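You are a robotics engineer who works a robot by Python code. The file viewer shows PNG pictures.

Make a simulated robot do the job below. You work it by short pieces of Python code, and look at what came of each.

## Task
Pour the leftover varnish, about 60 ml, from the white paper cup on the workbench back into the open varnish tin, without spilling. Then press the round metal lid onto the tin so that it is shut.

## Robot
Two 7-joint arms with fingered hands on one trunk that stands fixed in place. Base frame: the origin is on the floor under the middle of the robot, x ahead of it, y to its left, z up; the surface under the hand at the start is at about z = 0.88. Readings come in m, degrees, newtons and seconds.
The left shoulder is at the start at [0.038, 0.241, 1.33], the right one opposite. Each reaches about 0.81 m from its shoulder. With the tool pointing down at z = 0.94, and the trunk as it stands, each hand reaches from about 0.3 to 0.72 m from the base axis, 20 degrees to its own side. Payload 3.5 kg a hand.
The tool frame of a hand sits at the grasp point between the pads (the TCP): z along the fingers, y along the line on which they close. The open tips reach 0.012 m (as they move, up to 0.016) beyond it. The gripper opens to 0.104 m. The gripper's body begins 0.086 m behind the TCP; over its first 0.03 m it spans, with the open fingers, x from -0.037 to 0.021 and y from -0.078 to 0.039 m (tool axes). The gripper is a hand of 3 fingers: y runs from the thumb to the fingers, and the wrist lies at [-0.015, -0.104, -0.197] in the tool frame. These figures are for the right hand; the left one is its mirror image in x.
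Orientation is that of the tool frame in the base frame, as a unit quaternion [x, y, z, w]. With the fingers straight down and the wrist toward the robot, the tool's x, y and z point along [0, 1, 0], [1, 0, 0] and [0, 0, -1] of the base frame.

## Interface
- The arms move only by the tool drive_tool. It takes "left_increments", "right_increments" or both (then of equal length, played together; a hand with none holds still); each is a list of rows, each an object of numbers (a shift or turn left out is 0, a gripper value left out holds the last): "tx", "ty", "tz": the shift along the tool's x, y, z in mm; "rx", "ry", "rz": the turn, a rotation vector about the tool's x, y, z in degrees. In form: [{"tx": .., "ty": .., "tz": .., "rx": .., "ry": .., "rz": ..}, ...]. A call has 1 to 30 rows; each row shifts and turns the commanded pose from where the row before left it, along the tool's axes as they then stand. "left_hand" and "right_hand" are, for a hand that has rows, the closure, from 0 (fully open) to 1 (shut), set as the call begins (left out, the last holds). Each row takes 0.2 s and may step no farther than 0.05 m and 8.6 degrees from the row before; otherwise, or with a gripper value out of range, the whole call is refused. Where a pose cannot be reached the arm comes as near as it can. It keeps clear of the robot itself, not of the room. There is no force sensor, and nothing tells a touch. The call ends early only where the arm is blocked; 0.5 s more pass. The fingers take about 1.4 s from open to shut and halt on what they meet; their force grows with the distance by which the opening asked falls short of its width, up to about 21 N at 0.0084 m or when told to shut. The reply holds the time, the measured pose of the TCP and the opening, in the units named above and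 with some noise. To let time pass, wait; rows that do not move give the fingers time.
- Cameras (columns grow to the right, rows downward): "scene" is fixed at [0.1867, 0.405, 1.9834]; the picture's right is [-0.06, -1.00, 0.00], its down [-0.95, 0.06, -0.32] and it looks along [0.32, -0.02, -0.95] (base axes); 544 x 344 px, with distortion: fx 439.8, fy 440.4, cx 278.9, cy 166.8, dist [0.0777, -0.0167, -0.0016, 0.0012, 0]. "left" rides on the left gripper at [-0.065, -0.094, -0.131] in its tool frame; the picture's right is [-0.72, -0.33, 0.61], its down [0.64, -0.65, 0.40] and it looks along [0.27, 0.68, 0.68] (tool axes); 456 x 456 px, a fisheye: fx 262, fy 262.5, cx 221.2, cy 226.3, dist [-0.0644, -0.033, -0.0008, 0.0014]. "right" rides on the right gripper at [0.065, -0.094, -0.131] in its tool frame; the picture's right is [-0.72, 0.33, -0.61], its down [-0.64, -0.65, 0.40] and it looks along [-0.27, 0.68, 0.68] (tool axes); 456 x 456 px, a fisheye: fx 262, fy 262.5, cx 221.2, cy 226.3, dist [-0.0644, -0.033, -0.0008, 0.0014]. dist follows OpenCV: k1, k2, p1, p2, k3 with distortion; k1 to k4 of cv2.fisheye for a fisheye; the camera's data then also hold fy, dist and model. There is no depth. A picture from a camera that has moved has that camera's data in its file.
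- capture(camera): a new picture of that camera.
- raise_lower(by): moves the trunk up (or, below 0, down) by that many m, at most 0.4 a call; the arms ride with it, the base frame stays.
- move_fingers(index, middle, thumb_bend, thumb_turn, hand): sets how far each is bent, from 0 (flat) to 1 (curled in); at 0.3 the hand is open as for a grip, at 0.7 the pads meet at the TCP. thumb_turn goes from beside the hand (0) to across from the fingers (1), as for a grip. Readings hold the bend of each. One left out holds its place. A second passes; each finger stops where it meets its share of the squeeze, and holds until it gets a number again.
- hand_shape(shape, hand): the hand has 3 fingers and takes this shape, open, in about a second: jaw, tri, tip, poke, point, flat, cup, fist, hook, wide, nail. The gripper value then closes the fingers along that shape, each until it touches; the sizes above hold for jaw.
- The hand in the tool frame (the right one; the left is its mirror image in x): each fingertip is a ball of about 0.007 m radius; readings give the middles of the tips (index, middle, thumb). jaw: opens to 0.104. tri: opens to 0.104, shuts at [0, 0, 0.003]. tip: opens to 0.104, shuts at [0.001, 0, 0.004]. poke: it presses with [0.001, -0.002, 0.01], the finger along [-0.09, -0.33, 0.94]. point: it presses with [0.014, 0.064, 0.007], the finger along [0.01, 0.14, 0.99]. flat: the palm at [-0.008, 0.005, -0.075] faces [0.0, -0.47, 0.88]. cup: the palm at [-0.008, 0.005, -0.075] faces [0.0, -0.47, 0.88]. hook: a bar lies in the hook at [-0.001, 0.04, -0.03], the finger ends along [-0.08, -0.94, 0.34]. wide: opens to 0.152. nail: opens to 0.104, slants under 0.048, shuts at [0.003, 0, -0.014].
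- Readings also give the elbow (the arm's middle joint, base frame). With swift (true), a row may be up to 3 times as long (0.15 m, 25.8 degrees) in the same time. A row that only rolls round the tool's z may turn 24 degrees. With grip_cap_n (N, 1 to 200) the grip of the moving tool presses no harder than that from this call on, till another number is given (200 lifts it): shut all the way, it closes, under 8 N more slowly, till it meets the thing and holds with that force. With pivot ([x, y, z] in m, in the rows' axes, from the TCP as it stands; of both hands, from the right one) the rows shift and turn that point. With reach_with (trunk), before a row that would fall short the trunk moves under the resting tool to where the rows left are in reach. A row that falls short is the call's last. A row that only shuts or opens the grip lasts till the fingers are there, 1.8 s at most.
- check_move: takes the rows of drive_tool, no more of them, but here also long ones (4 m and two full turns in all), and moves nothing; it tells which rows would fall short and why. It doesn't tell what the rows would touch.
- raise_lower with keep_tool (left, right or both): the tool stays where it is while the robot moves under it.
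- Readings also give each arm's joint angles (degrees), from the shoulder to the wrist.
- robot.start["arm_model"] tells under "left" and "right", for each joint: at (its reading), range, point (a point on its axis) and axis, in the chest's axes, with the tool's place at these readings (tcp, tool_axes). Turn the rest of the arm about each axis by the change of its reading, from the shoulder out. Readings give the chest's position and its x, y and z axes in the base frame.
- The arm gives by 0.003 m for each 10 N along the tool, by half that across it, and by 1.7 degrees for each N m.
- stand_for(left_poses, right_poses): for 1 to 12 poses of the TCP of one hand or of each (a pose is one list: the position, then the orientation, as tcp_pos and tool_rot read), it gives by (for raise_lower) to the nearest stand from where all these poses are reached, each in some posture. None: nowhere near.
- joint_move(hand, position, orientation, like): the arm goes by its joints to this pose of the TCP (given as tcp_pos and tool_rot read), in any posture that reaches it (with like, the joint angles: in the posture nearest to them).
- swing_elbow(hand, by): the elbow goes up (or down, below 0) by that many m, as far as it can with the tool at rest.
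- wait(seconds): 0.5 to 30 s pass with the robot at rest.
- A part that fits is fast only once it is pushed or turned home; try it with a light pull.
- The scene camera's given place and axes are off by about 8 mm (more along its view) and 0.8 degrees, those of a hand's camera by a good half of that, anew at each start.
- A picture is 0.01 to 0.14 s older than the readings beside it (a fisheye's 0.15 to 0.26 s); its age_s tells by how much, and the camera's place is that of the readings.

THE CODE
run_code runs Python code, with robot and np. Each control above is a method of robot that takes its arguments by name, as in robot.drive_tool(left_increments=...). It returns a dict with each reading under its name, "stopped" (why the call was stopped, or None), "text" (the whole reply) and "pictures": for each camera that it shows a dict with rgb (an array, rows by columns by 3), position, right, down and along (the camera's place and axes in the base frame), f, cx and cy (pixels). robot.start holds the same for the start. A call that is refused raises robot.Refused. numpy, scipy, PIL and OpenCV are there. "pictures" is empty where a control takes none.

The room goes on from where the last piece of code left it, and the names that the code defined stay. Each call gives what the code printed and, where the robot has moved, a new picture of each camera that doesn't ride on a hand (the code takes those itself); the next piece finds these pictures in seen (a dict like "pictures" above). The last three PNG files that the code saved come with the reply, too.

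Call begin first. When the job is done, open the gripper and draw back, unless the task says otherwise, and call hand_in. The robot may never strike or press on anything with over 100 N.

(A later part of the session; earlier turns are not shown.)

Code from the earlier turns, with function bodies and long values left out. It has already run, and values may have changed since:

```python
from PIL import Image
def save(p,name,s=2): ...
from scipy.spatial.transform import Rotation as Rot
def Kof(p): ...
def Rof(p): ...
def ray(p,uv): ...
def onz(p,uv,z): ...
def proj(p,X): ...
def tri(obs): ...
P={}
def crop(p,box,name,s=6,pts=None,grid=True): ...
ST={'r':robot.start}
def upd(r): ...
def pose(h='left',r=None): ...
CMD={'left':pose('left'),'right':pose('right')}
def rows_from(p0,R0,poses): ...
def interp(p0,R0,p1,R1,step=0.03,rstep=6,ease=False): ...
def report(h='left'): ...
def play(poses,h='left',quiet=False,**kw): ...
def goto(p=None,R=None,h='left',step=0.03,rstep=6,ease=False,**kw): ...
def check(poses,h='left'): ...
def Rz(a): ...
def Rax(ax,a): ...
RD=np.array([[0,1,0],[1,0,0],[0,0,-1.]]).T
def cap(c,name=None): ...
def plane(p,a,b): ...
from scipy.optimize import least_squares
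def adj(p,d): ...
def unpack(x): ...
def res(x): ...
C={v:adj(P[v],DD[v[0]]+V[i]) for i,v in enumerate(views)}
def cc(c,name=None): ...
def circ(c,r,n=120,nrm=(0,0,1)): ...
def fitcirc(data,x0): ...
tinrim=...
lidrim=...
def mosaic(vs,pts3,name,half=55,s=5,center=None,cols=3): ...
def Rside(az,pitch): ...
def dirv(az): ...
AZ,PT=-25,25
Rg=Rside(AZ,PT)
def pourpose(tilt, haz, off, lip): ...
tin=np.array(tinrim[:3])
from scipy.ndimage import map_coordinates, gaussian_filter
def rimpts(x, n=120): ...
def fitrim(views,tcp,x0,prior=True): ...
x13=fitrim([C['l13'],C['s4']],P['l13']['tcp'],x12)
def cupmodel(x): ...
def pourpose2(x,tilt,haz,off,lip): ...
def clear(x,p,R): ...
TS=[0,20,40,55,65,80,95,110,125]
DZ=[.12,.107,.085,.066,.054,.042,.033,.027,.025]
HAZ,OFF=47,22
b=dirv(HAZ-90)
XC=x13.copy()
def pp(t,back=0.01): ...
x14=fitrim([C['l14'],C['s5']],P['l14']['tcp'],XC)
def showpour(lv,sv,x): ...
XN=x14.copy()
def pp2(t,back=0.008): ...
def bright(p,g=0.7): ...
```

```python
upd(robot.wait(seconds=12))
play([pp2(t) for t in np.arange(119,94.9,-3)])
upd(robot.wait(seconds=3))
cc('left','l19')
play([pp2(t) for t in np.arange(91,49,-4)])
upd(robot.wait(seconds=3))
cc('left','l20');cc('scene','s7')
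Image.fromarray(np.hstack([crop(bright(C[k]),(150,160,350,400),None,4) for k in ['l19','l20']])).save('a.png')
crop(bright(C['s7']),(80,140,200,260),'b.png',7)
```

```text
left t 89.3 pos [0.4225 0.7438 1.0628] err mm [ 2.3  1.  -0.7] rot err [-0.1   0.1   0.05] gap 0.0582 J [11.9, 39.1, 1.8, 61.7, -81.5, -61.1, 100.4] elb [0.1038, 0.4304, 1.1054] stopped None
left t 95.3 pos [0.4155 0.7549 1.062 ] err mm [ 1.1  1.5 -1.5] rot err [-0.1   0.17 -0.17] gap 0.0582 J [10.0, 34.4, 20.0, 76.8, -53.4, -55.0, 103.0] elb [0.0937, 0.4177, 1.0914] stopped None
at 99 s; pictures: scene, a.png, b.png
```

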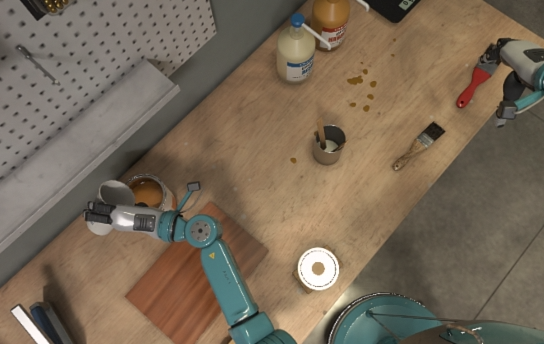

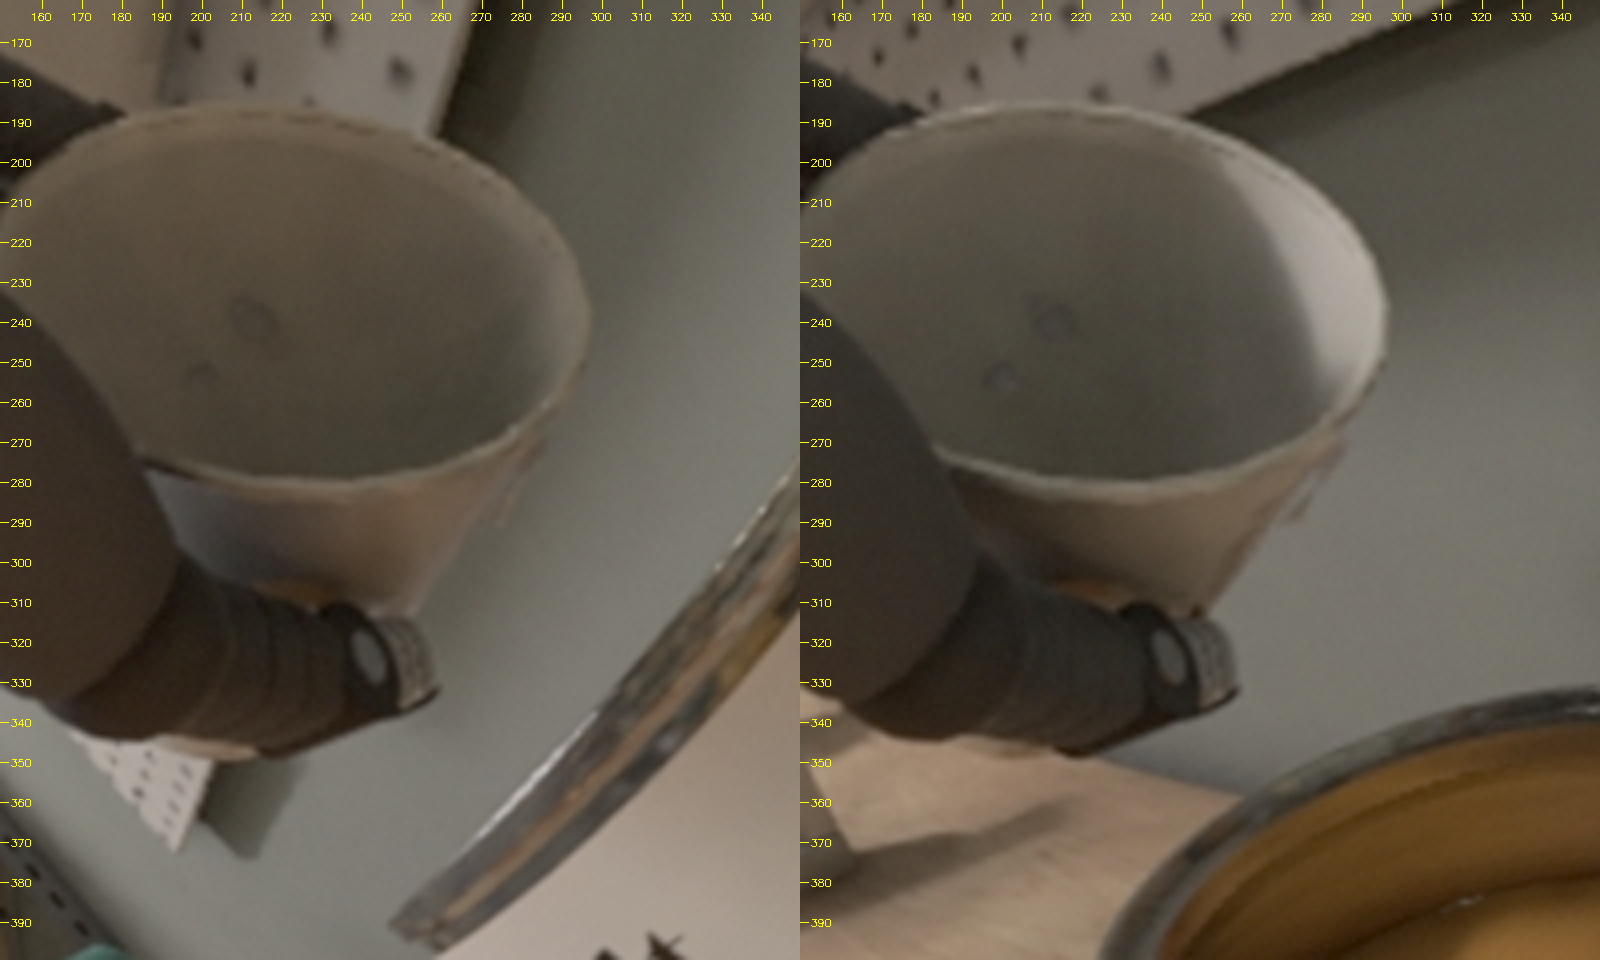

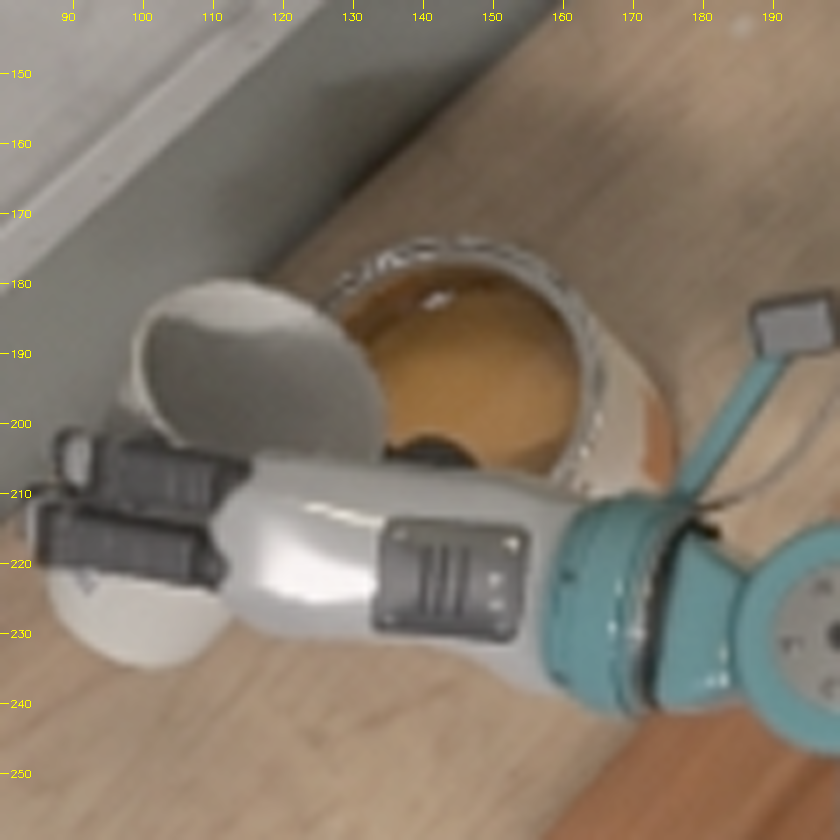

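```python
play([pp2(t) for t in np.arange(46,-0.1,-3.83)])
XC2=XN.copy()
def upright(x,az):
    B=rimpts(x)[1];R0=Rside(az,PT);up=R0@B[:,2];ax=np.cross(up,[0,0,1]);return Rot.from_rotvec(ax/np.linalg.norm(ax)*np.arcsin(np.linalg.norm(ax))).as_matrix()@R0
goto([0.40,0.68,1.08],upright(XN,20),step=0.02,rstep=4,ease=True)
goto([0.50,0.36,1.04],upright(XN,AZ),step=0.03,rstep=5,ease=True)
upd(robot.wait(seconds=1))
cc('left','l21');cc('scene','s8')
x21=fitrim([C['l21'],C['s8']],P['l21']['tcp'],XN)
p,R=P['l21']['tcp'];pts=np.r_[cupmodel(x21)[0],cupmodel(x21)[1]][::3]@R.T+p
a=crop(C['l21'],(130,160,330,400),None,4,proj(C['l21'],pts))
bb=crop(C['s8'],(240,110,360,230),None,8)
Image.fromarray(np.hstack([a,bb])).save('a.png')
crop(C['s8'],(80,140,260,300),'b.png',6)
```

```text
left t 101.7 pos [0.4909 0.7381 1.0775] err mm [ 0.9  2.4 -0.2] rot err [-0.48 -0.1   0.06] gap 0.0581 J [26.1, 29.8, 30.6, 74.0, -22.2, -53.7, 105.9] elb [0.1615, 0.404, 1.1057] stopped None
left t 104.3 pos [0.4015 0.6804 1.0805] err mm [1.5 0.4 0.5] rot err [-0.25  0.13  0.21] gap 0.0581 J [5.5, 26.5, 39.1, 104.2, -7.3, -69.6, 95.5] elb [0.0736, 0.3889, 1.0683] stopped None
left t 108.5 pos [0.5008 0.3613 1.041 ] err mm [0.8 1.3 1. ] rot err [-0.22  0.12 -0.13] gap 0.0581 J [0.3, 16.1, 10.0, 120.4, 1.5, -62.5, 84.2] elb [0.0534, 0.3279, 1.0432] stopped None
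rim centre(fwd,left,up) mm [-19.9   1.5  42.1] tilt about fwd,left [  1.  -15.7] r [0.0396 0.0347] rms 0.81
at 110 s; pictures: scene, a.png, b.png
```

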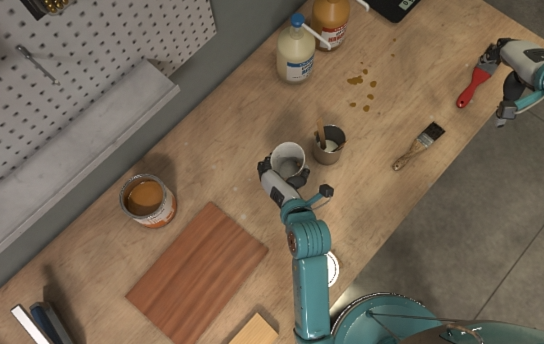

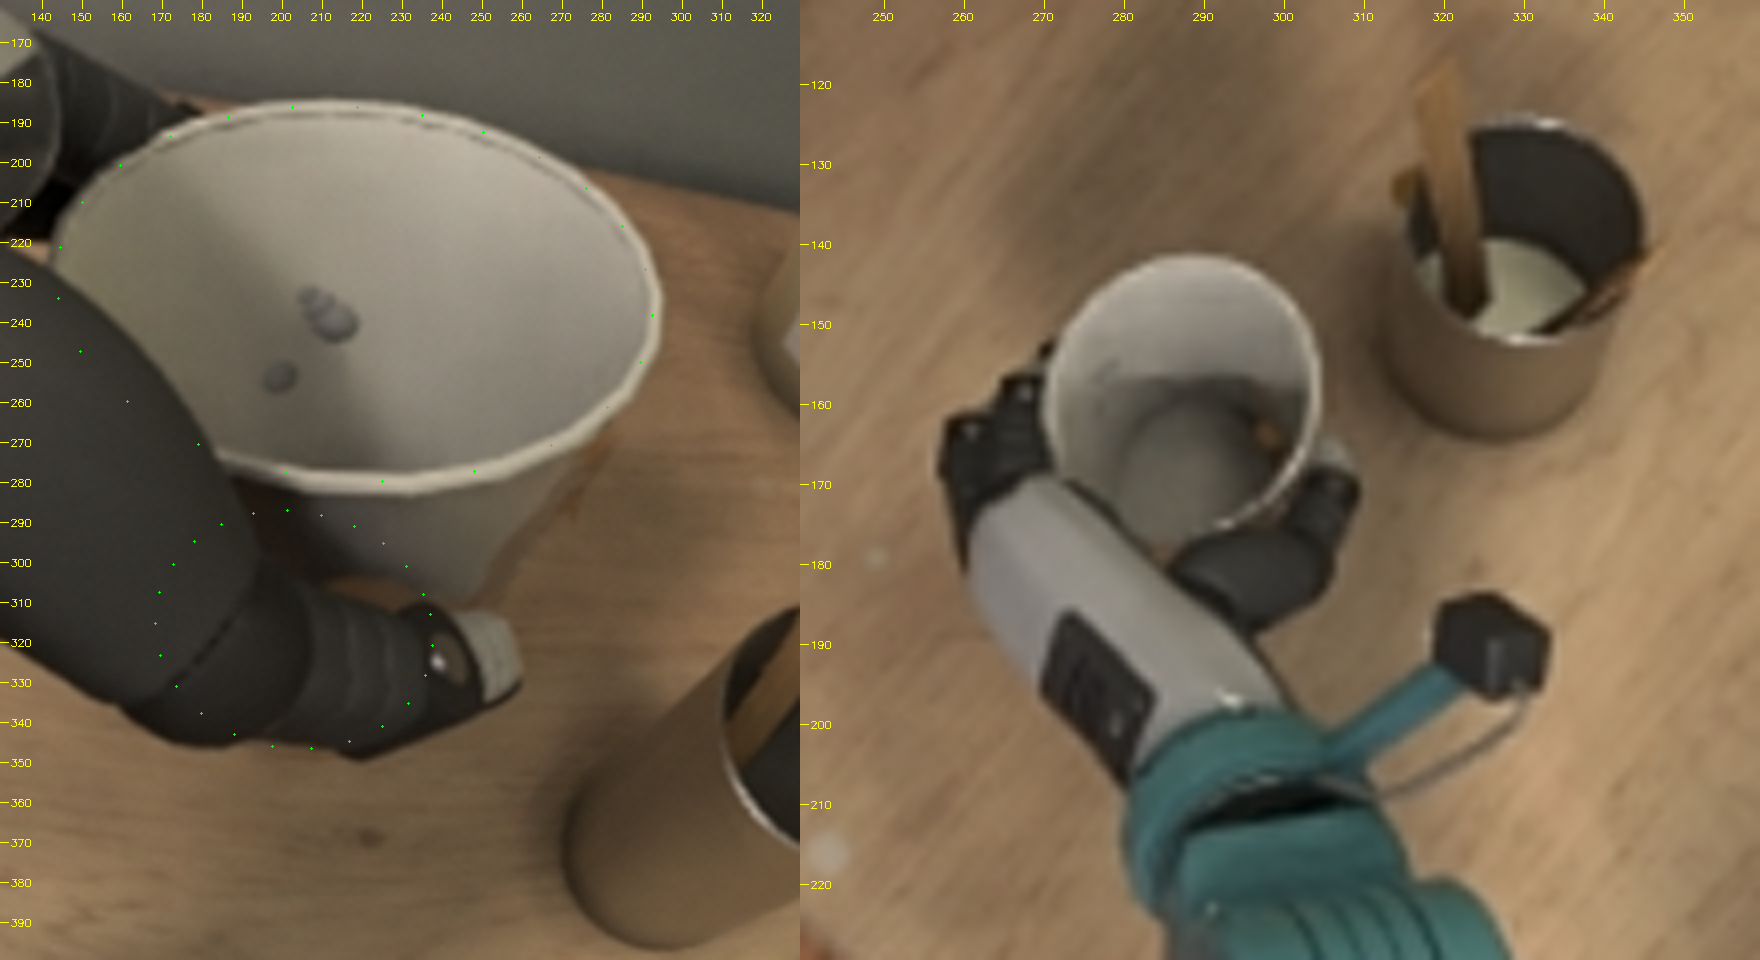

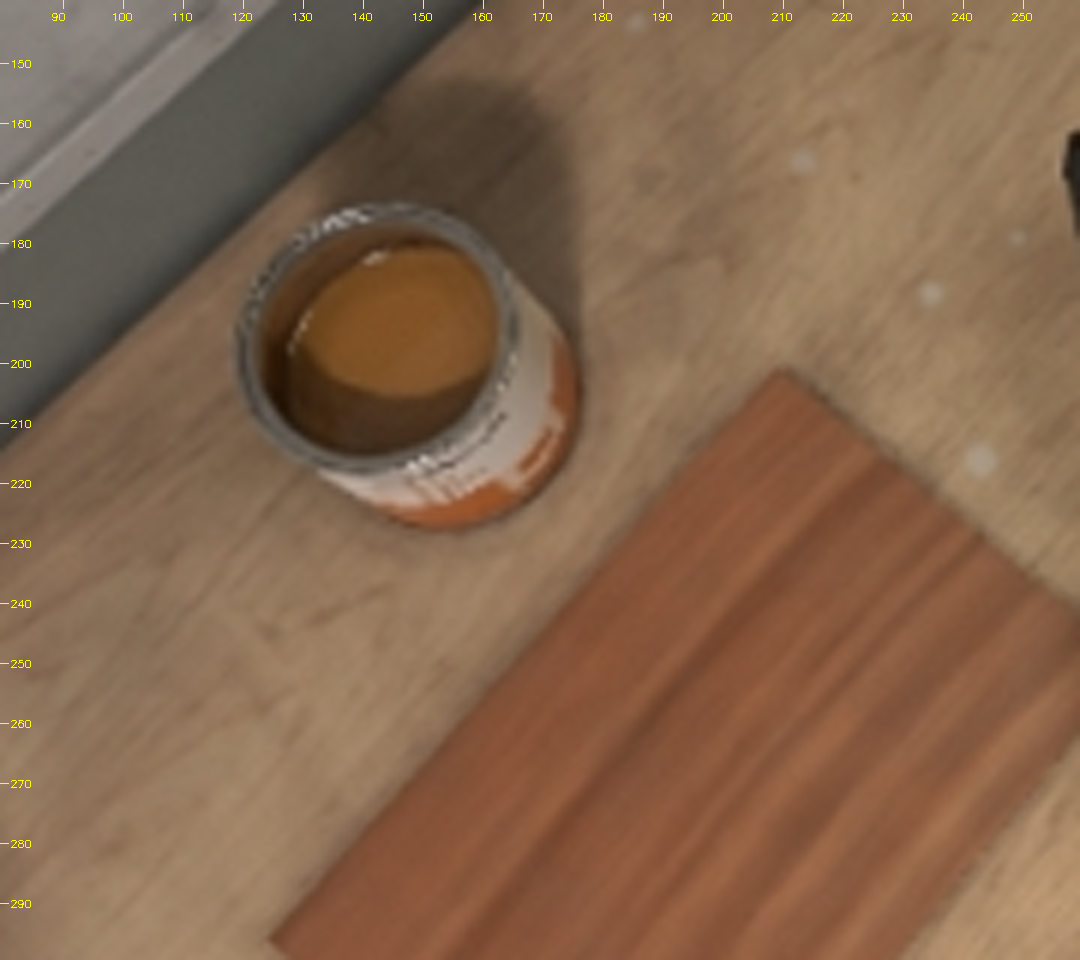

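```python
Rs=upright(x21,AZ)
def cup_at(z): return np.array([0.499,0.328,z])-Rs@x21[:3]
goto(cup_at(1.02),Rs,step=0.015,ease=True)
goto(cup_at(0.988),Rs,step=0.008,ease=True)
upd(robot.wait(seconds=0.5))
cc('left','l22');cc('scene','s9')
x22=fitrim([C['l22'],C['s9']],P['l22']['tcp'],x21)
goto(cup_at(0.980),Rs,step=0.002)
upd(robot.wait(seconds=0.5))
cc('left','l23');cc('scene','s10')
x23=fitrim([C['l23'],C['s10']],P['l23']['tcp'],x22)
p,R=P['l23']['tcp'];print(p+R@x23[:3],R@rimpts(x23)[1][:,2])
Image.fromarray(np.hstack([crop(bright(C[k]),(130,160,330,400),None,4) for k in ['l22','l23']])).save('a.png')
```

```text
left t 111.8 pos [0.5059 0.3236 0.974 ] err mm [ 0.8  0.9 -0.1] rot err [-0.52  0.05  0.15] gap 0.0566 J [-1.4, 12.1, 2.1, 112.3, -10.3, -54.6, 90.3] elb [0.0458, 0.3061, 1.0343] stopped None
left t 113.6 pos [0.5052 0.3223 0.9417] err mm [ 0.1 -0.4 -0.4] rot err [-0.69 -0.02  0.22] gap 0.0566 J [-2.3, 11.6, 1.3, 106.7, -12.6, -48.4, 92.8] elb [0.038, 0.3029, 1.0342] stopped None
rim centre(fwd,left,up) mm [-23.5   1.5  42.1] tilt about fwd,left [  1.4 -18.6] r [0.0406 0.0348] rms 0.87
left t 115.5 pos [0.5038 0.3222 0.9355] err mm [-1.3 -0.5  1.4] rot err [-0.41  0.03  0.2 ] gap 0.0559 J [-2.6, 12.6, 0.3, 105.7, -13.4, -47.4, 94.9] elb [0.0385, 0.3043, 1.033] stopped None
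rim centre(fwd,left,up) mm [-20.    1.4  44.6] tilt about fwd,left [  1.3 -15.8] r [0.0391 0.0349] rms 0.88
[0.4981 0.3276 0.9837] [-0.0032  0.0027  1.    ]
at 116 s; pictures: scene, a.png
```

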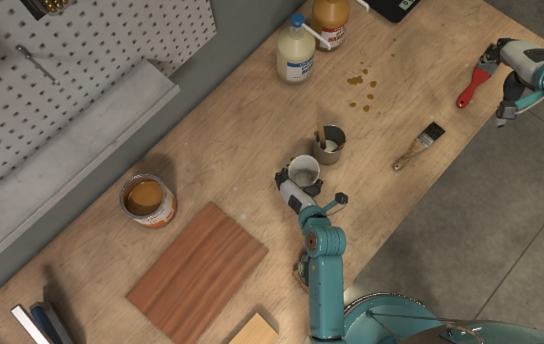

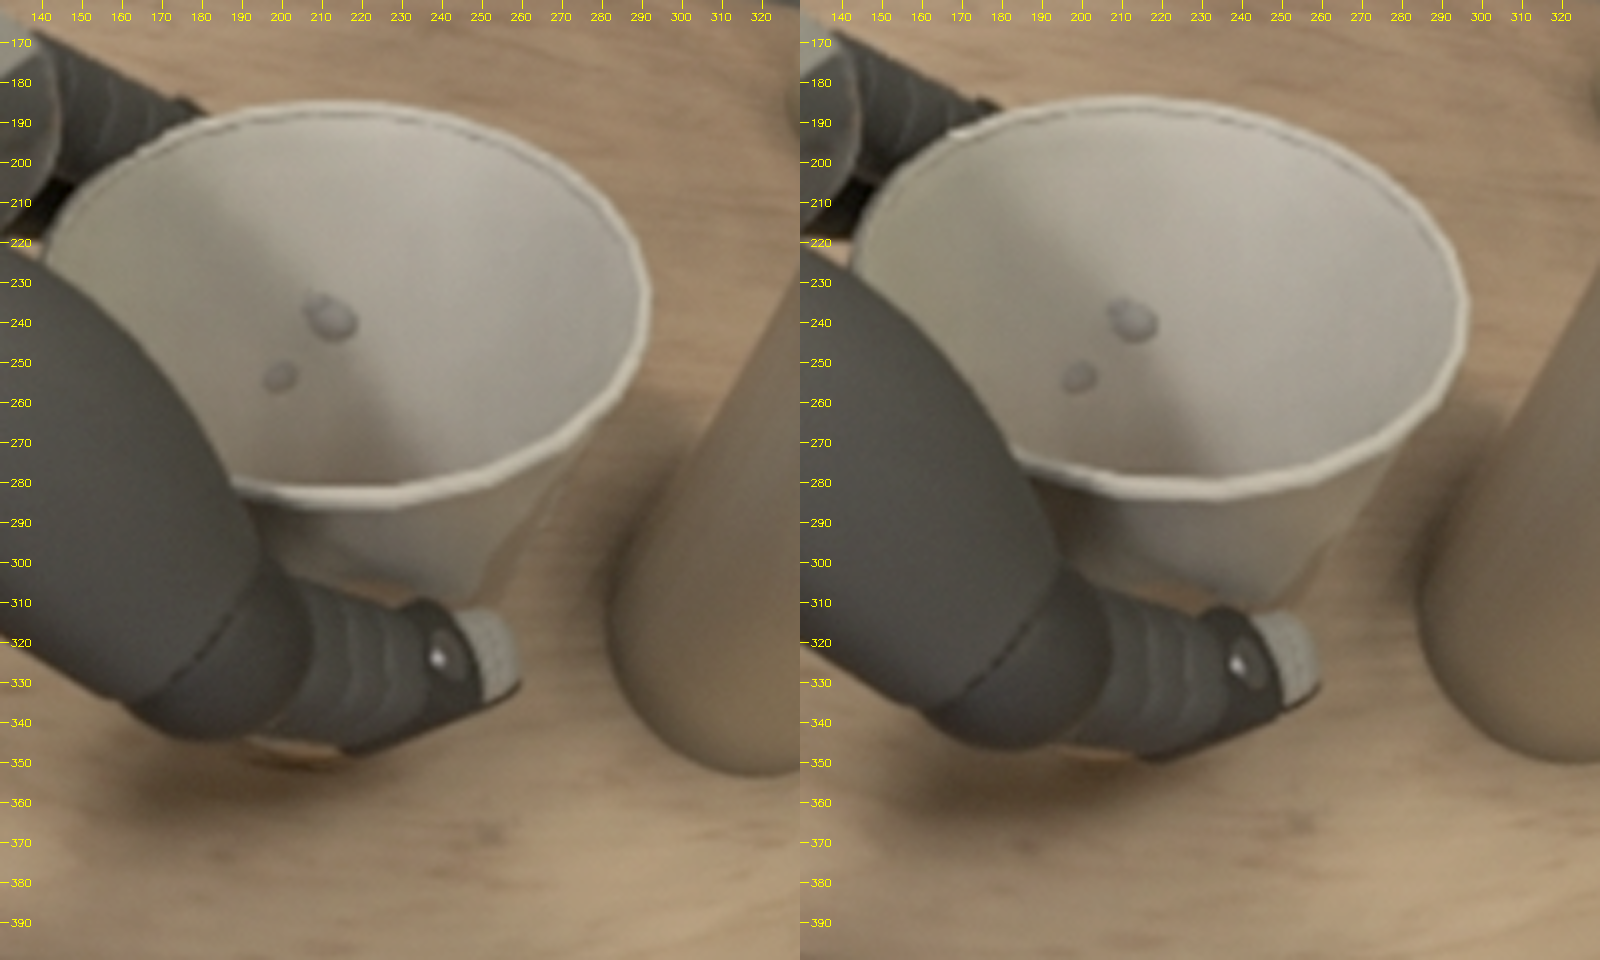

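```python
goto(CMD['left'][0]+[0,0,0.001],quiet=True)
for g in [0.36,0.25,0.0]:
    r=upd(robot.drive_tool(left_increments=[{}]*5,left_hand=g));print(r['left_finger_gap'])
cc('left','l24')
goto(CMD['left'][0]-0.03*dirv(AZ)+[0,0,0.005],step=0.006)
goto(CMD['left'][0]-0.06*dirv(AZ)+[0,0,0.05],step=0.015)
upd(robot.wait(seconds=0.5))
cc('left','l25');cc('scene','s11')
Image.fromarray(np.hstack([crop(bright(C[k]),(0,0,456,456),None,2,grid=False) for k in ['l24','l25']])).save('a.png')
crop(C['s11'],(250,120,360,220),'b.png',8)
```

```text
0.0644
0.0756
0.1015
left t 123.5 pos [0.4795 0.3338 0.9408] err mm [ 1.6 -1.5  0.7] rot err [-0.5   0.09  0.17] gap 0.1015 J [-7.7, 14.3, 2.5, 110.9, -11.0, -47.6, 94.4] elb [0.0128, 0.3176, 1.037] stopped None
left t 125.1 pos [0.4239 0.3624 0.9919] err mm [0.4 1.7 1.8] rot err [-0.55  0.11  0.27] gap 0.1015 J [-18.4, 20.7, 9.1, 126.9, -2.7, -54.2, 94.2] elb [-0.0346, 0.3505, 1.06] stopped None
at 126 s; pictures: scene, a.png, b.png
```

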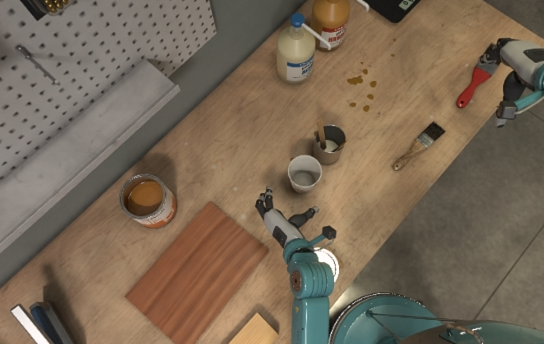

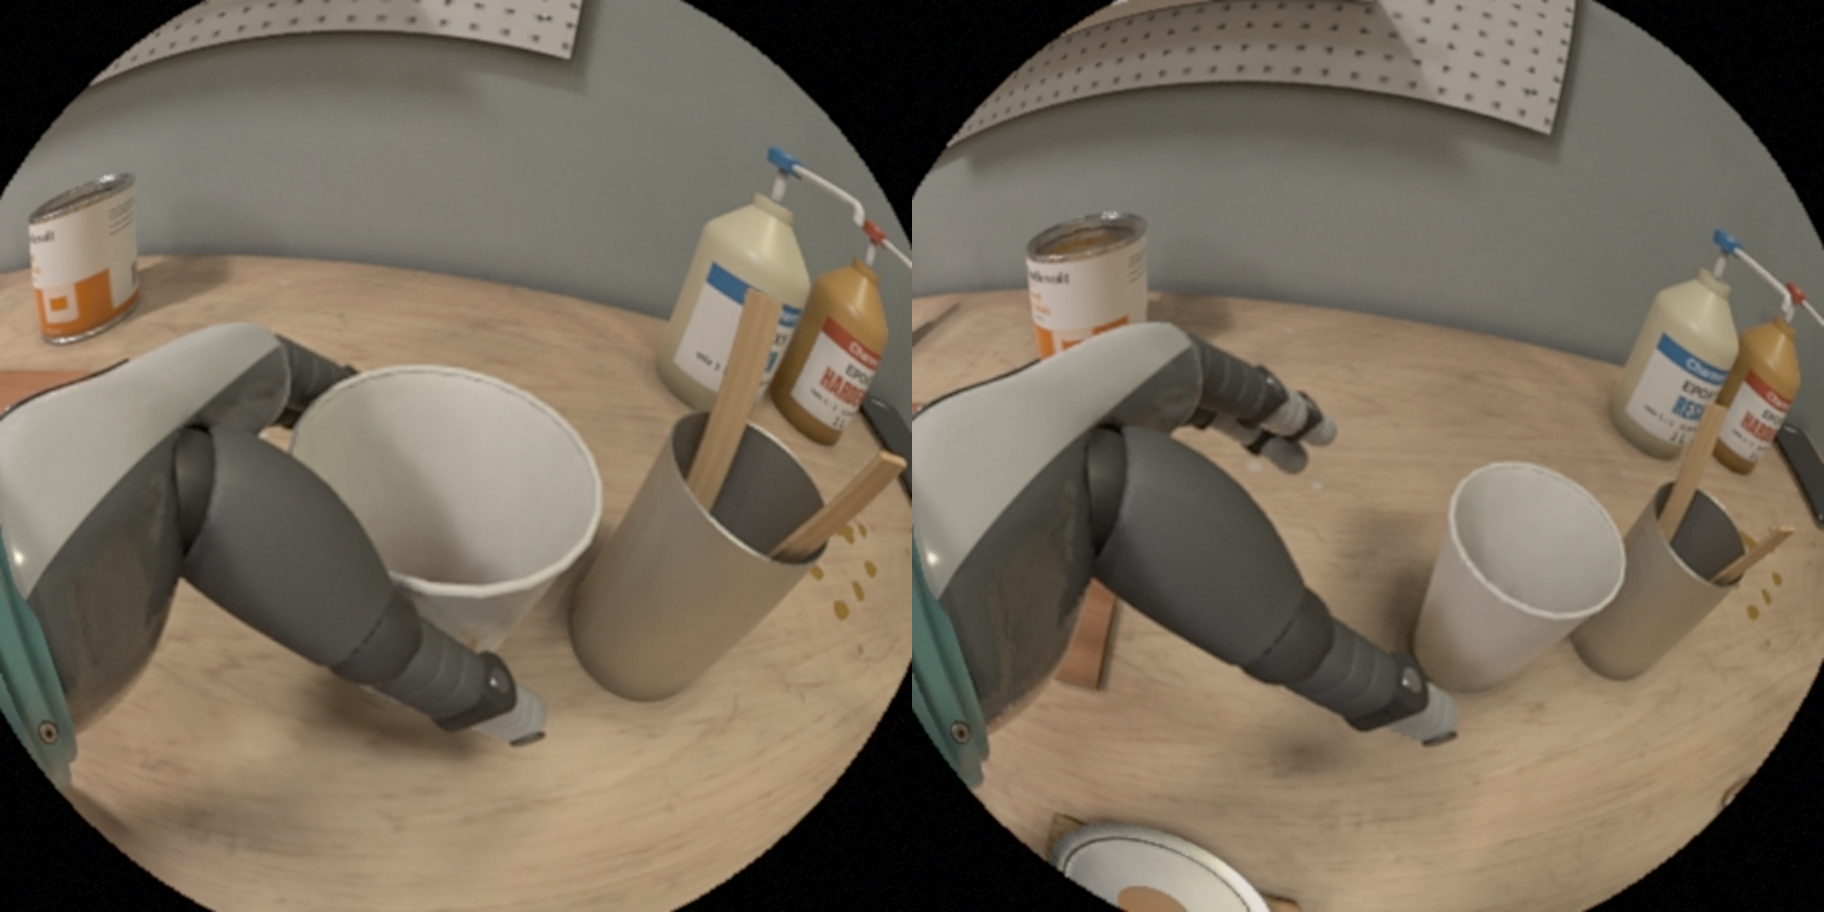

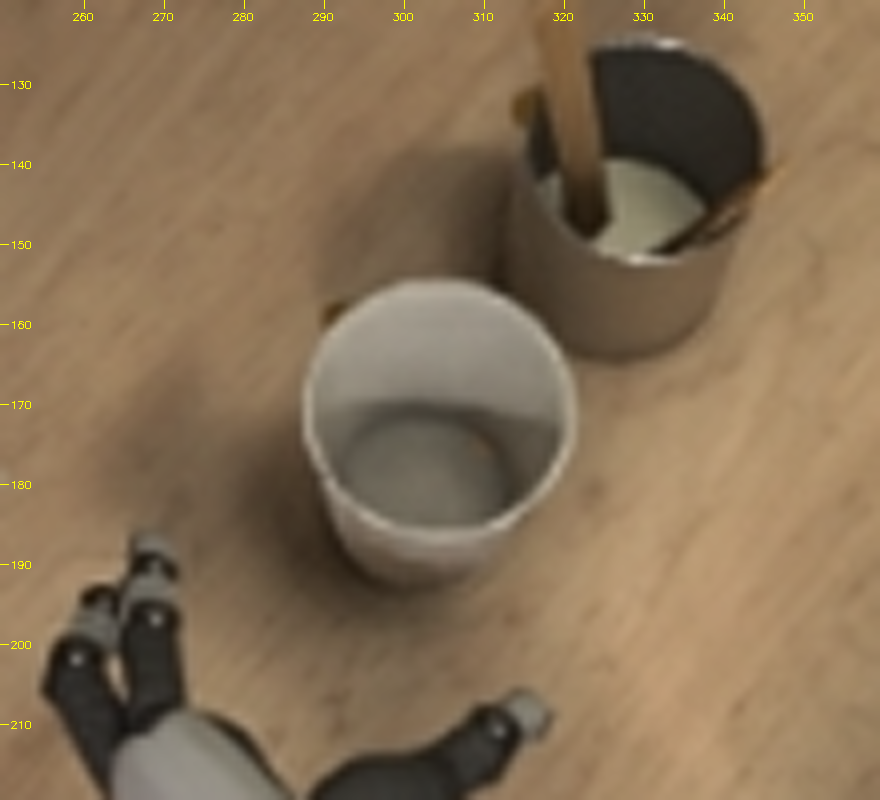

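```python
def h2(u,v): return (np.array([u,v])+.5)/2-.5
print(tri([(C['l5'],(341.3,247.3)),(C['l6'],h2(587,526)),(C['l7'],h2(657,767))]))
print(tri([(C['l5'],(396.5,244)),(C['l6'],h2(712,478)),(C['l7'],h2(716,820))]))
print(tri([(C['l5'],(341,160.5)),(C['l6'],h2(544,346)),(C['l7'],h2(790,608))]))
print(tri([(C['l5'],(385.5,155)),(C['l6'],h2(640,304)),(C['l7'],h2(856,662))]))
goto([0.36,0.42,1.07],step=0.025,ease=True)
lid=np.array(lidrim[:3])
for yaw in [15,30,45]:
    print(yaw);check([(np.array([0.30,0.36,1.05]),Rz(yaw)@RD),(lid+[0,0,.06],Rz(yaw)@RD),(lid,Rz(yaw)@RD),(lid+[0,0,.14],Rz(yaw)@RD),(tin+[0,0,.05],Rz(50)@RD),(tin,Rz(50)@RD)])
```

```text
(array([0.2681, 0.3676, 0.9125]), [array([1.2, 0.3]), array([ 0.3, -1. ]), array([-1.4, -0.6])])
(array([0.2198, 0.3331, 0.9083]), [array([-0.2,  1. ]), array([-0.8, -0.5]), array([0.6, 0.2])])
(array([0.3299, 0.2799, 0.9142]), [array([ 0.2, -0.2]), array([-0.2,  0.3]), array([-0., -0.])])
(array([0.2827, 0.244 , 0.9082]), [array([0.4, 0.6]), array([-0.6, -0.3]), array([ 0.1, -0.1])])
left t 127.5 pos [0.3612 0.4205 1.0699] err mm [ 1.2  0.5 -0.1] rot err [-0.52  0.05  0.15] gap 0.1015 J [-34.6, 30.9, 31.4, 140.9, 18.4, -57.8, 93.9] elb [-0.0955, 0.4085, 1.1133] stopped None
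15
left hand would fall short: row 1, 2, 3, 4, 5 (row 1: joint 4 at its end (1 is at the shoulder); short by 0.054 m and 43.0 degrees; another posture of the arm reaches the last pose; with reach_with the robot looks for a place from which the rows are in reach)
left fingertips at the last pose, as now bent (base frame): [[0.495, 0.746, 0.993], [0.483, 0.758, 0.992], [0.415, 0.66, 0.994]]
30
left hand would fall short: row 1, 2, 3, 4, 5 (row 1: joint 4 at its end (1 is at the shoulder); short by 0.066 m and 45.0 degrees; another posture of the arm reaches the last pose; with reach_with the robot looks for a place from which the rows are in reach)
left fingertips at the last pose, as now bent (base frame): [[0.495, 0.746, 0.993], [0.483, 0.758, 0.992], [0.415, 0.66, 0.994]]
45
left hand would fall short: row 1, 2, 3, 4, 5 (row 1: joint 4 at its end (1 is at the shoulder); short by 0.071 m and 43.0 degrees; another posture of the arm reaches the last pose; with reach_with the robot looks for a place from which the rows are in reach)
left fingertips at the last pose, as now bent (base frame): [[0.495, 0.746, 0.993], [0.483, 0.758, 0.992], [0.415, 0.66, 0.994]]
at 128 s; pictures: scene
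```

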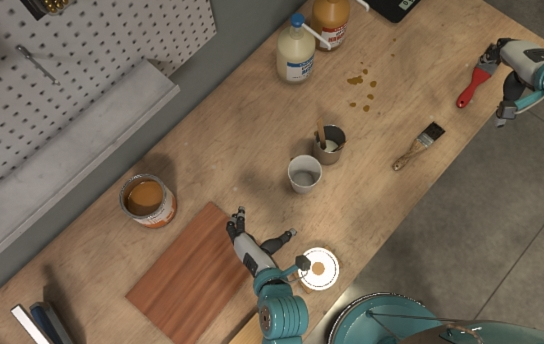

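```python
r=upd(robot.raise_lower(by=0.12,keep_tool='left'));print(r['text'])
report()
for yaw in [20,35]:
    print(yaw);check([(np.array([0.33,0.38,1.03]),Rz(yaw)@RD),(lid+[0,0,.06],Rz(yaw)@RD),(lid,Rz(yaw)@RD),(lid+[0,0,.08],Rz(yaw)@RD),(np.array([.36,.55,1.05]),Rz(50)@RD)])
```

```text
clock: 130.1
left_tcp_pos: [0.3614, 0.4202, 1.0696]
left_tool_rot: [0.189, 0.888, -0.101, 0.406]
left_finger_gap: 0.1015
left_shape: jaw
left_bend: [0.31, 0.3, 0.33, 0.97]
left_fingertips: [[-0.0052, 0.059, 0.0032], [0.0111, 0.0592, 0.0035], [-0.0004, -0.0589, 0.0019]]
left_joint angles: [-32.4, 22.1, 18.7, 120.3, 6.2, -37.2, 90.5]
left_elbow: [-0.1027, 0.3624, 1.2062]
right_tcp_pos: [0.5272, 0.0181, 1.4212]
right_tool_rot: [0.707, 0.707, 0.0, 0.0]
right_finger_gap: 0.1036
right_shape: jaw
right_bend: [0.3, 0.3, 0.3, 0.97]
right_fingertips: [[0.0065, 0.0579, 0.003], [-0.0116, 0.0597, 0.0041], [0.0002, -0.0589, 0.0018]]
right_joint angles: [114.2, 6.5, -91.1, 75.1, -102.3, 84.1, -110.6]
right_elbow: [0.3023, -0.2429, 1.5701]
trunk travel left (down, up): [-0.545, 0.209]
chest position: [0.0046, -0.0, 1.4513]
chest axes: [[0.9999, 0.0, -0.0127], [0.0, 1.0, 0.0], [0.0127, 0.0, 0.9999]]
left t 130.1 pos [0.3614 0.4202 1.0696] err mm [ 1.4  0.2 -0.4] rot err [-0.52  0.05  0.15] gap 0.1015 J [-32.4, 22.1, 18.7, 120.3, 6.2, -37.2, 90.5] elb [-0.1027, 0.3624, 1.2062] stopped None
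20
every row is in reach
left fingertips at the last pose, as now bent (base frame): [[0.403, 0.591, 1.046], [0.391, 0.603, 1.045], [0.324, 0.505, 1.048]]
35
every row is in reach
left fingertips at the last pose, as now bent (base frame): [[0.404, 0.591, 1.046], [0.391, 0.603, 1.045], [0.324, 0.505, 1.048]]
at 130 s; pictures: scene
```

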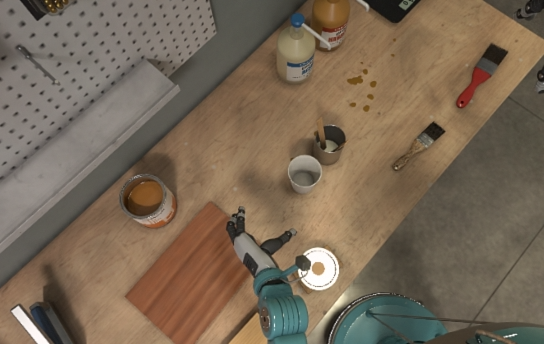

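```python
YL=30;RL=Rz(YL)@RD
goto([0.33,0.38,1.03],RL)
r=upd(robot.hand_shape(shape='wide',hand='left'));print(r['left_finger_gap'],r['left_fingertips'],r['left_bend'])
r=upd(robot.drive_tool(left_increments=[{}]*3,left_hand=0.2,grip_cap_n=8));print(r['left_finger_gap'],r['left_fingertips'],r['left_bend'])
goto(lid+[0,0,0.06],RL,step=0.02,ease=True)
upd(robot.wait(seconds=0.5));report()
cc('left','l26');cc('scene','s12')
crop(C['l26'],(0,0,456,456),'a.png',2,proj(C['l26'],circ(lid,lidrim[3],40)),grid=False)
print(ST['r']['left_fingertips'])
```

```text
left t 132.8 pos [0.3336 0.3799 1.0303] err mm [ 3.6 -0.1  0.3] rot err [-0.47 -0.13 -0.16] gap 0.1015 J [-19.2, 48.3, -7.1, 124.4, 8.2, -71.9, 64.7] elb [-0.0196, 0.462, 1.2477] stopped None
0.1497 [[-0.006, 0.0814, -0.0136], [0.0117, 0.0799, -0.0109], [-0.0015, -0.0832, -0.015]] [0.15, 0.18, 0.0, 1.0]
0.1201 [[-0.0061, 0.0643, -0.0004], [0.0118, 0.0658, -0.0014], [-0.0006, -0.0636, -0.0017]] [0.29, 0.26, 0.06, 0.99]
left t 138.0 pos [0.2776 0.3069 0.9774] err mm [1.5 0.9 1.3] rot err [-0.53 -0.23 -0.16] gap 0.1225 J [-25.0, 36.0, -17.9, 125.3, -12.4, -71.4, 69.6] elb [-0.0602, 0.4117, 1.2153] stopped None
left t 138.5 pos [0.2779 0.3074 0.9775] err mm [1.8 1.4 1.4] rot err [-0.53 -0.23 -0.16] gap 0.1225 J [-25.0, 36.0, -17.9, 125.3, -12.3, -71.4, 69.6] elb [-0.0609, 0.4125, 1.214] stopped None
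[[-0.0059, 0.0668, -0.0028], [0.0108, 0.0677, -0.0004], [0.0005, -0.0685, -0.0031]]
at 139 s; pictures: scene, a.png
```

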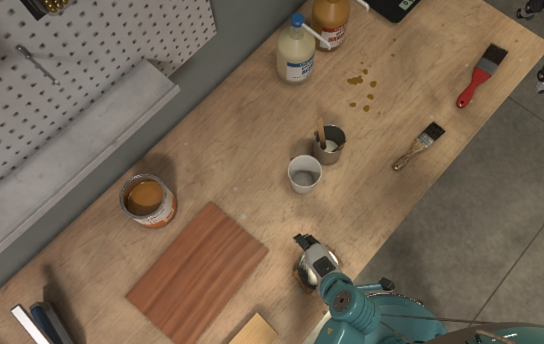

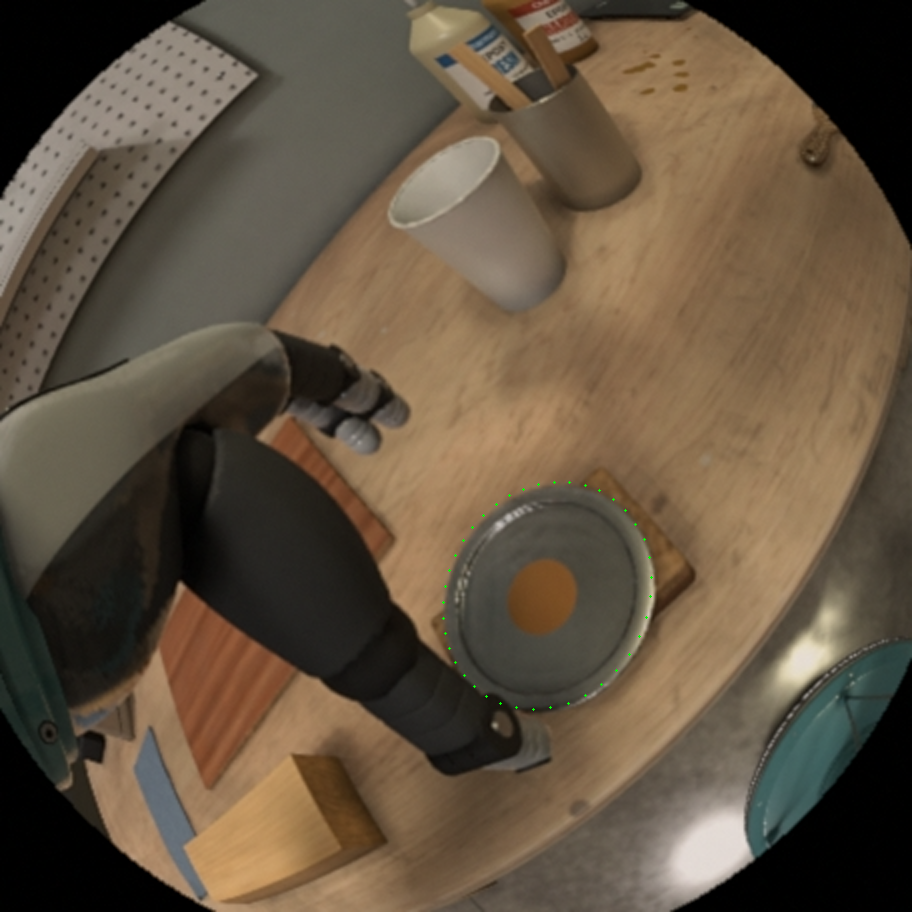

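```python
goto(lid+[0,0,0.022],RL,step=0.01,ease=True)
upd(robot.wait(seconds=0.5));report()
cc('left','l27')
def edgefit(views,x0,kind,ws=(4,2.5,1.5),free=(0,1,2,3),mask=None,n=90,verbose=True):
    # x: cx,cy,cz,r,nx,ny
    x=np.array(list(x0)+[0,0][:6-len(x0)],float);free=list(free)
    def pts(x): return circ(x[:3],x[3],n,(x[4],x[5],1))
    for w in ws:
        tg=[]
        for vi,v in enumerate(views):
            im=v['rgb'].astype(float)
            if kind=='dot': g=(im[...,0]-im[...,2])/(im.sum(2)+30)*300
            elif kind=='metal': g=-(im[...,0]-im[...,2])/(im.sum(2)+30)*300
            else: g=np.log(im.mean(2)+10)*60
            g=gaussian_filter(g,0.6)
            q=proj(v,pts(x));t=np.roll(q,-1,0)-np.roll(q,1,0);t/=np.linalg.norm(t,axis=1)[:,None];nn=np.c_[-t[:,1],t[:,0]]
            if ((q-q.mean(0))*nn).sum()<0: nn=-nn
            s=np.arange(-w,w+.01,.1)
            def I(o):
                pp_=q[:,None,:]+nn[:,None,:]*(s+o)[None,:,None];return map_coordinates(g,[pp_[...,1],pp_[...,0]],order=1)
            if kind=='ring': sc=np.minimum(I(-1.8)-I(0),I(1.8)-I(0))
            else: sc=I(-.8)-I(.8)
            k=sc.argmax(1);ok=(sc.max(1)>4)&(k>0)&(k<len(s)-1)
            if mask is not None: ok&=mask(vi,q)
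            tg.append((q+nn*s[k][:,None],nn,ok*1.))
        def f(y):
            xx=x.copy();xx[free]=y
            return np.concatenate([((proj(v,pts(xx))-T)*nn).sum(1)*wt for v,(T,nn,wt) in zip(views,tg)])
        s_=least_squares(f,x[free],loss='cauchy',f_scale=.4,x_scale=np.array([.01,.01,.01,.01,.2,.2])[free]);x[free]=s_.x
    if verbose: print(kind,x,'n',[int(t[2].sum()) for t in tg],'med',np.median(np.abs(s_.fun[s_.fun!=0])).round(2))
    return x
VS=[C[k] for k in ['l5','l6','l7','l26','l27','l0']]
xd=edgefit(VS,[*lid,0.0155],'dot')
xr=edgefit(VS,[*xd[:3],0.0425],'ring')
xo=edgefit(VS,[*xd[:3],0.0494],'metal')
for k in ['l26','l27']: edgefit([C[k]],xd,'dot',free=(0,1))
crop(C['l27'],(170,190,350,390),'a.png',5,np.r_[proj(C['l27'],circ(xo[:3],xo[3],40)),proj(C['l27'],circ(xr[:3],xr[3],40)),proj(C['l27'],circ(xd[:3],xd[3],20))])
p,R=pose();tips=np.array(ST['r']['left_fingertips'])@R.T+p
crop(C['l27'],(140,160,320,410),'b.png',4,proj(C['l27'],tips))
```

```text
left t 140.0 pos [0.2775 0.3062 0.9387] err mm [1.4 0.2 0.6] rot err [-0.47 -0.13 -0.  ] gap 0.1225 J [-23.8, 33.9, -20.3, 117.2, -15.6, -65.2, 72.0] elb [-0.057, 0.4006, 1.2073] stopped None
left t 140.5 pos [0.2776 0.3062 0.9389] err mm [1.5 0.2 0.8] rot err [-0.47 -0.13 -0.  ] gap 0.1225 J [-23.8, 33.9, -20.3, 117.2, -15.5, -65.2, 72.0] elb [-0.057, 0.4006, 1.2073] stopped None
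dot [0.2766 0.306  0.9148 0.0158 0.     0.    ] n [90, 90, 72, 62, 90, 83] med 0.42
ring [0.2761 0.3068 0.9173 0.041  0.     0.    ] n [74, 74, 86, 25, 14, 61] med 0.2
metal [0.2759 0.3059 0.9149 0.0494 0.     0.    ] n [84, 80, 90, 70, 65, 90] med 0.29
dot [0.2747 0.305  0.9148 0.0158 0.     0.    ] n [90] med 0.4
dot [0.2761 0.3054 0.9148 0.0158 0.     0.    ] n [90] med 0.39
at 141 s; pictures: scene, a.png, b.png
```

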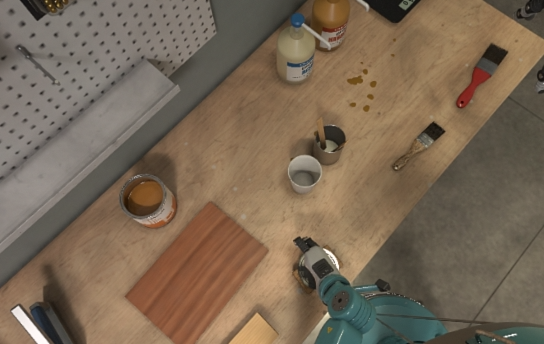

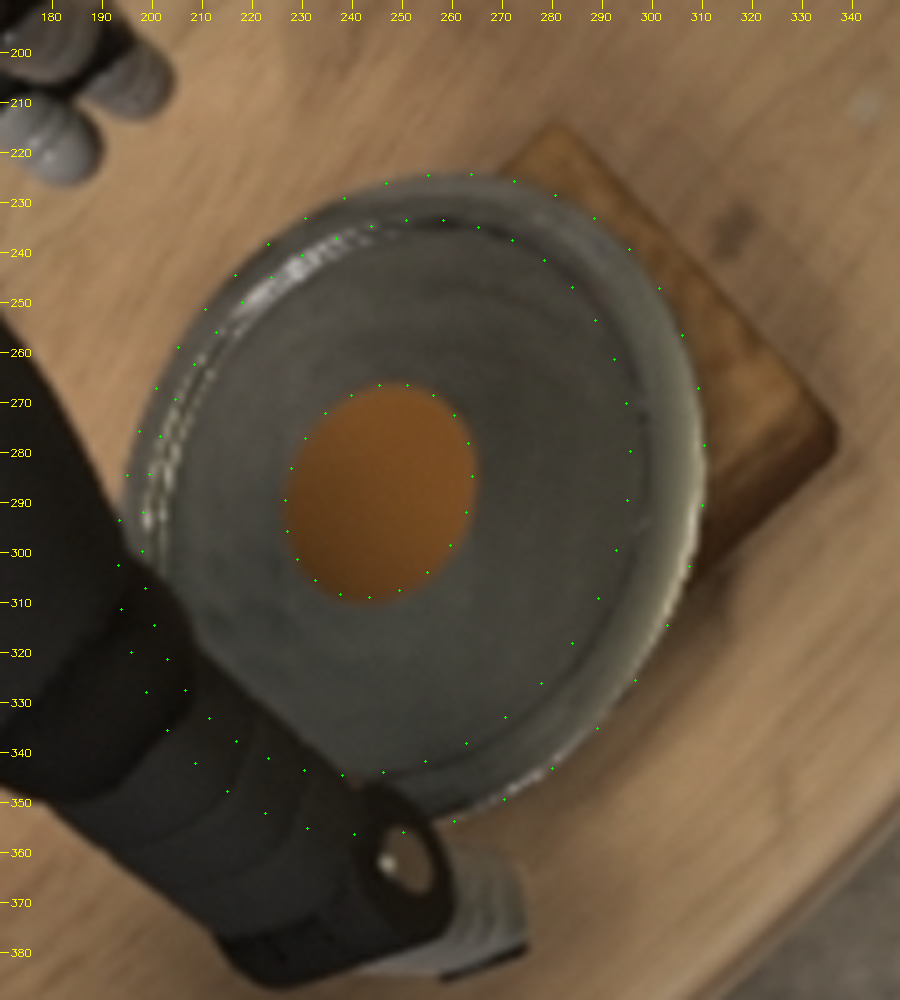

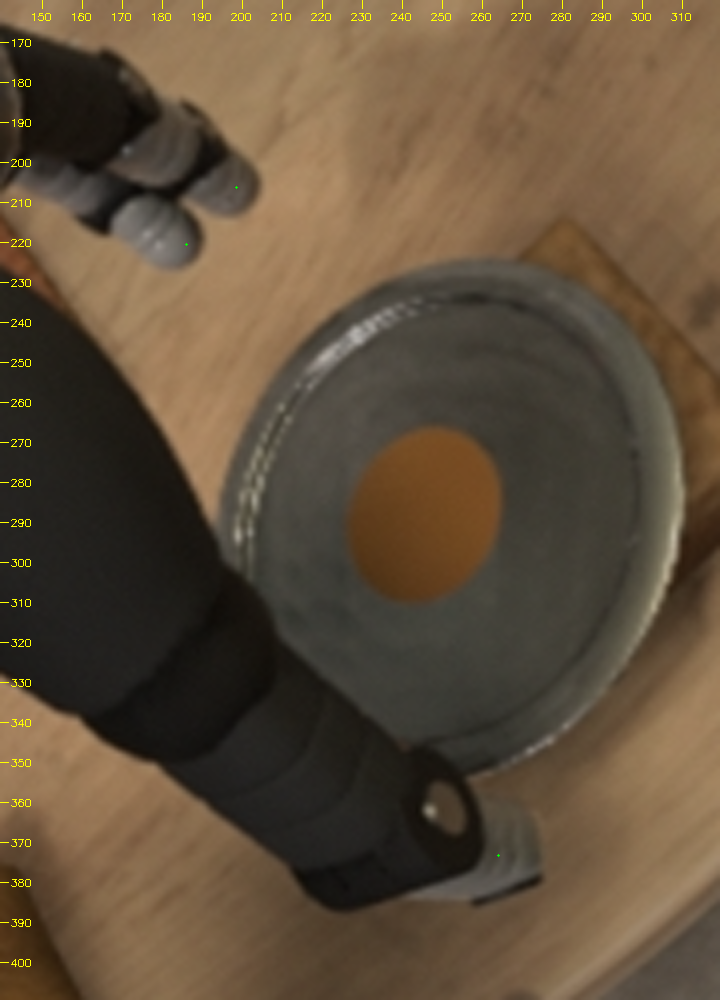

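```python
def meas(h='left',n=2):
    ps=[];qs=[]
    for i in range(n):
        upd(robot.wait(seconds=0.5));p,R=pose(h);ps.append(p);qs.append(ST['r'][h+'_tool_rot'])
    return np.mean(ps,0),Rot.from_quat(qs).mean().as_matrix()
def settle(pt,Rt,h='left',it=2,tol=0.0006):
    for i in range(it):
        p,R=meas(h,1);e=np.array(pt)-p;er=Rt@R.T
        if np.linalg.norm(e)<tol and Rot.from_matrix(er).magnitude()<np.radians(.25): break
        goto(CMD[h][0]+e,er@CMD[h][1],h=h,quiet=True)
    p,R=meas(h,1);print('settled',p,'err',np.round((p-pt)*1000,1),np.round(Rot.from_matrix(R@Rt.T).as_rotvec(degrees=True),2))
lid=np.array([0.276,0.3057,0.915])
pl=lid-RL@np.array([0.0012,0,0.003])
goto(pl+[-0.001,0,0.001],RL,step=0.005,ease=True)
settle(pl,RL)
cc('left','l28')
r=upd(robot.drive_tool(left_increments=[{}]*12,left_hand=1.0,grip_cap_n=6));report();print(r['left_fingertips'],r['left_bend'])
r=upd(robot.wait(seconds=1));print(r['left_finger_gap'],r['left_fingertips'],r['left_bend'])
cc('left','l29')
Image.fromarray(np.hstack([crop(bright(C[k]),(120,150,330,400),None,4,proj(C[k],circ(lid,0.0494,40))) for k in ['l28','l29']])).save('a.png')
```

```text
left t 142.2 pos [0.2765 0.3047 0.9202] err mm [0.9 0.  1.2] rot err [-0.47 -0.13 -0.1 ] gap 0.1225 J [-23.4, 32.3, -21.1, 113.3, -17.4, -62.2, 72.8] elb [-0.0579, 0.3933, 1.2022] stopped None
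settled [0.2764 0.3048 0.9183] err [-0.2  0.1  0.3] [-0.02 -0.26 -0.  ]
left t 147.9 pos [0.2767 0.3036 0.9197] err mm [ 1.7 -0.6  2.4] rot err [-0.41 -0.03 -0.11] gap 0.0965 J [-23.3, 32.0, -21.3, 113.2, -17.9, -62.7, 72.7] elb [-0.058, 0.3902, 1.1985] stopped None
[[-0.0059, 0.0547, 0.004], [0.0105, 0.054, 0.0035], [-0.0002, -0.0573, 0.0014]] [0.32, 0.33, 0.33, 0.98]
0.0965 [[-0.0059, 0.0547, 0.004], [0.0105, 0.054, 0.0035], [-0.0002, -0.0573, 0.0014]] [0.32, 0.33, 0.33, 0.98]
at 149 s; pictures: scene, a.png
```

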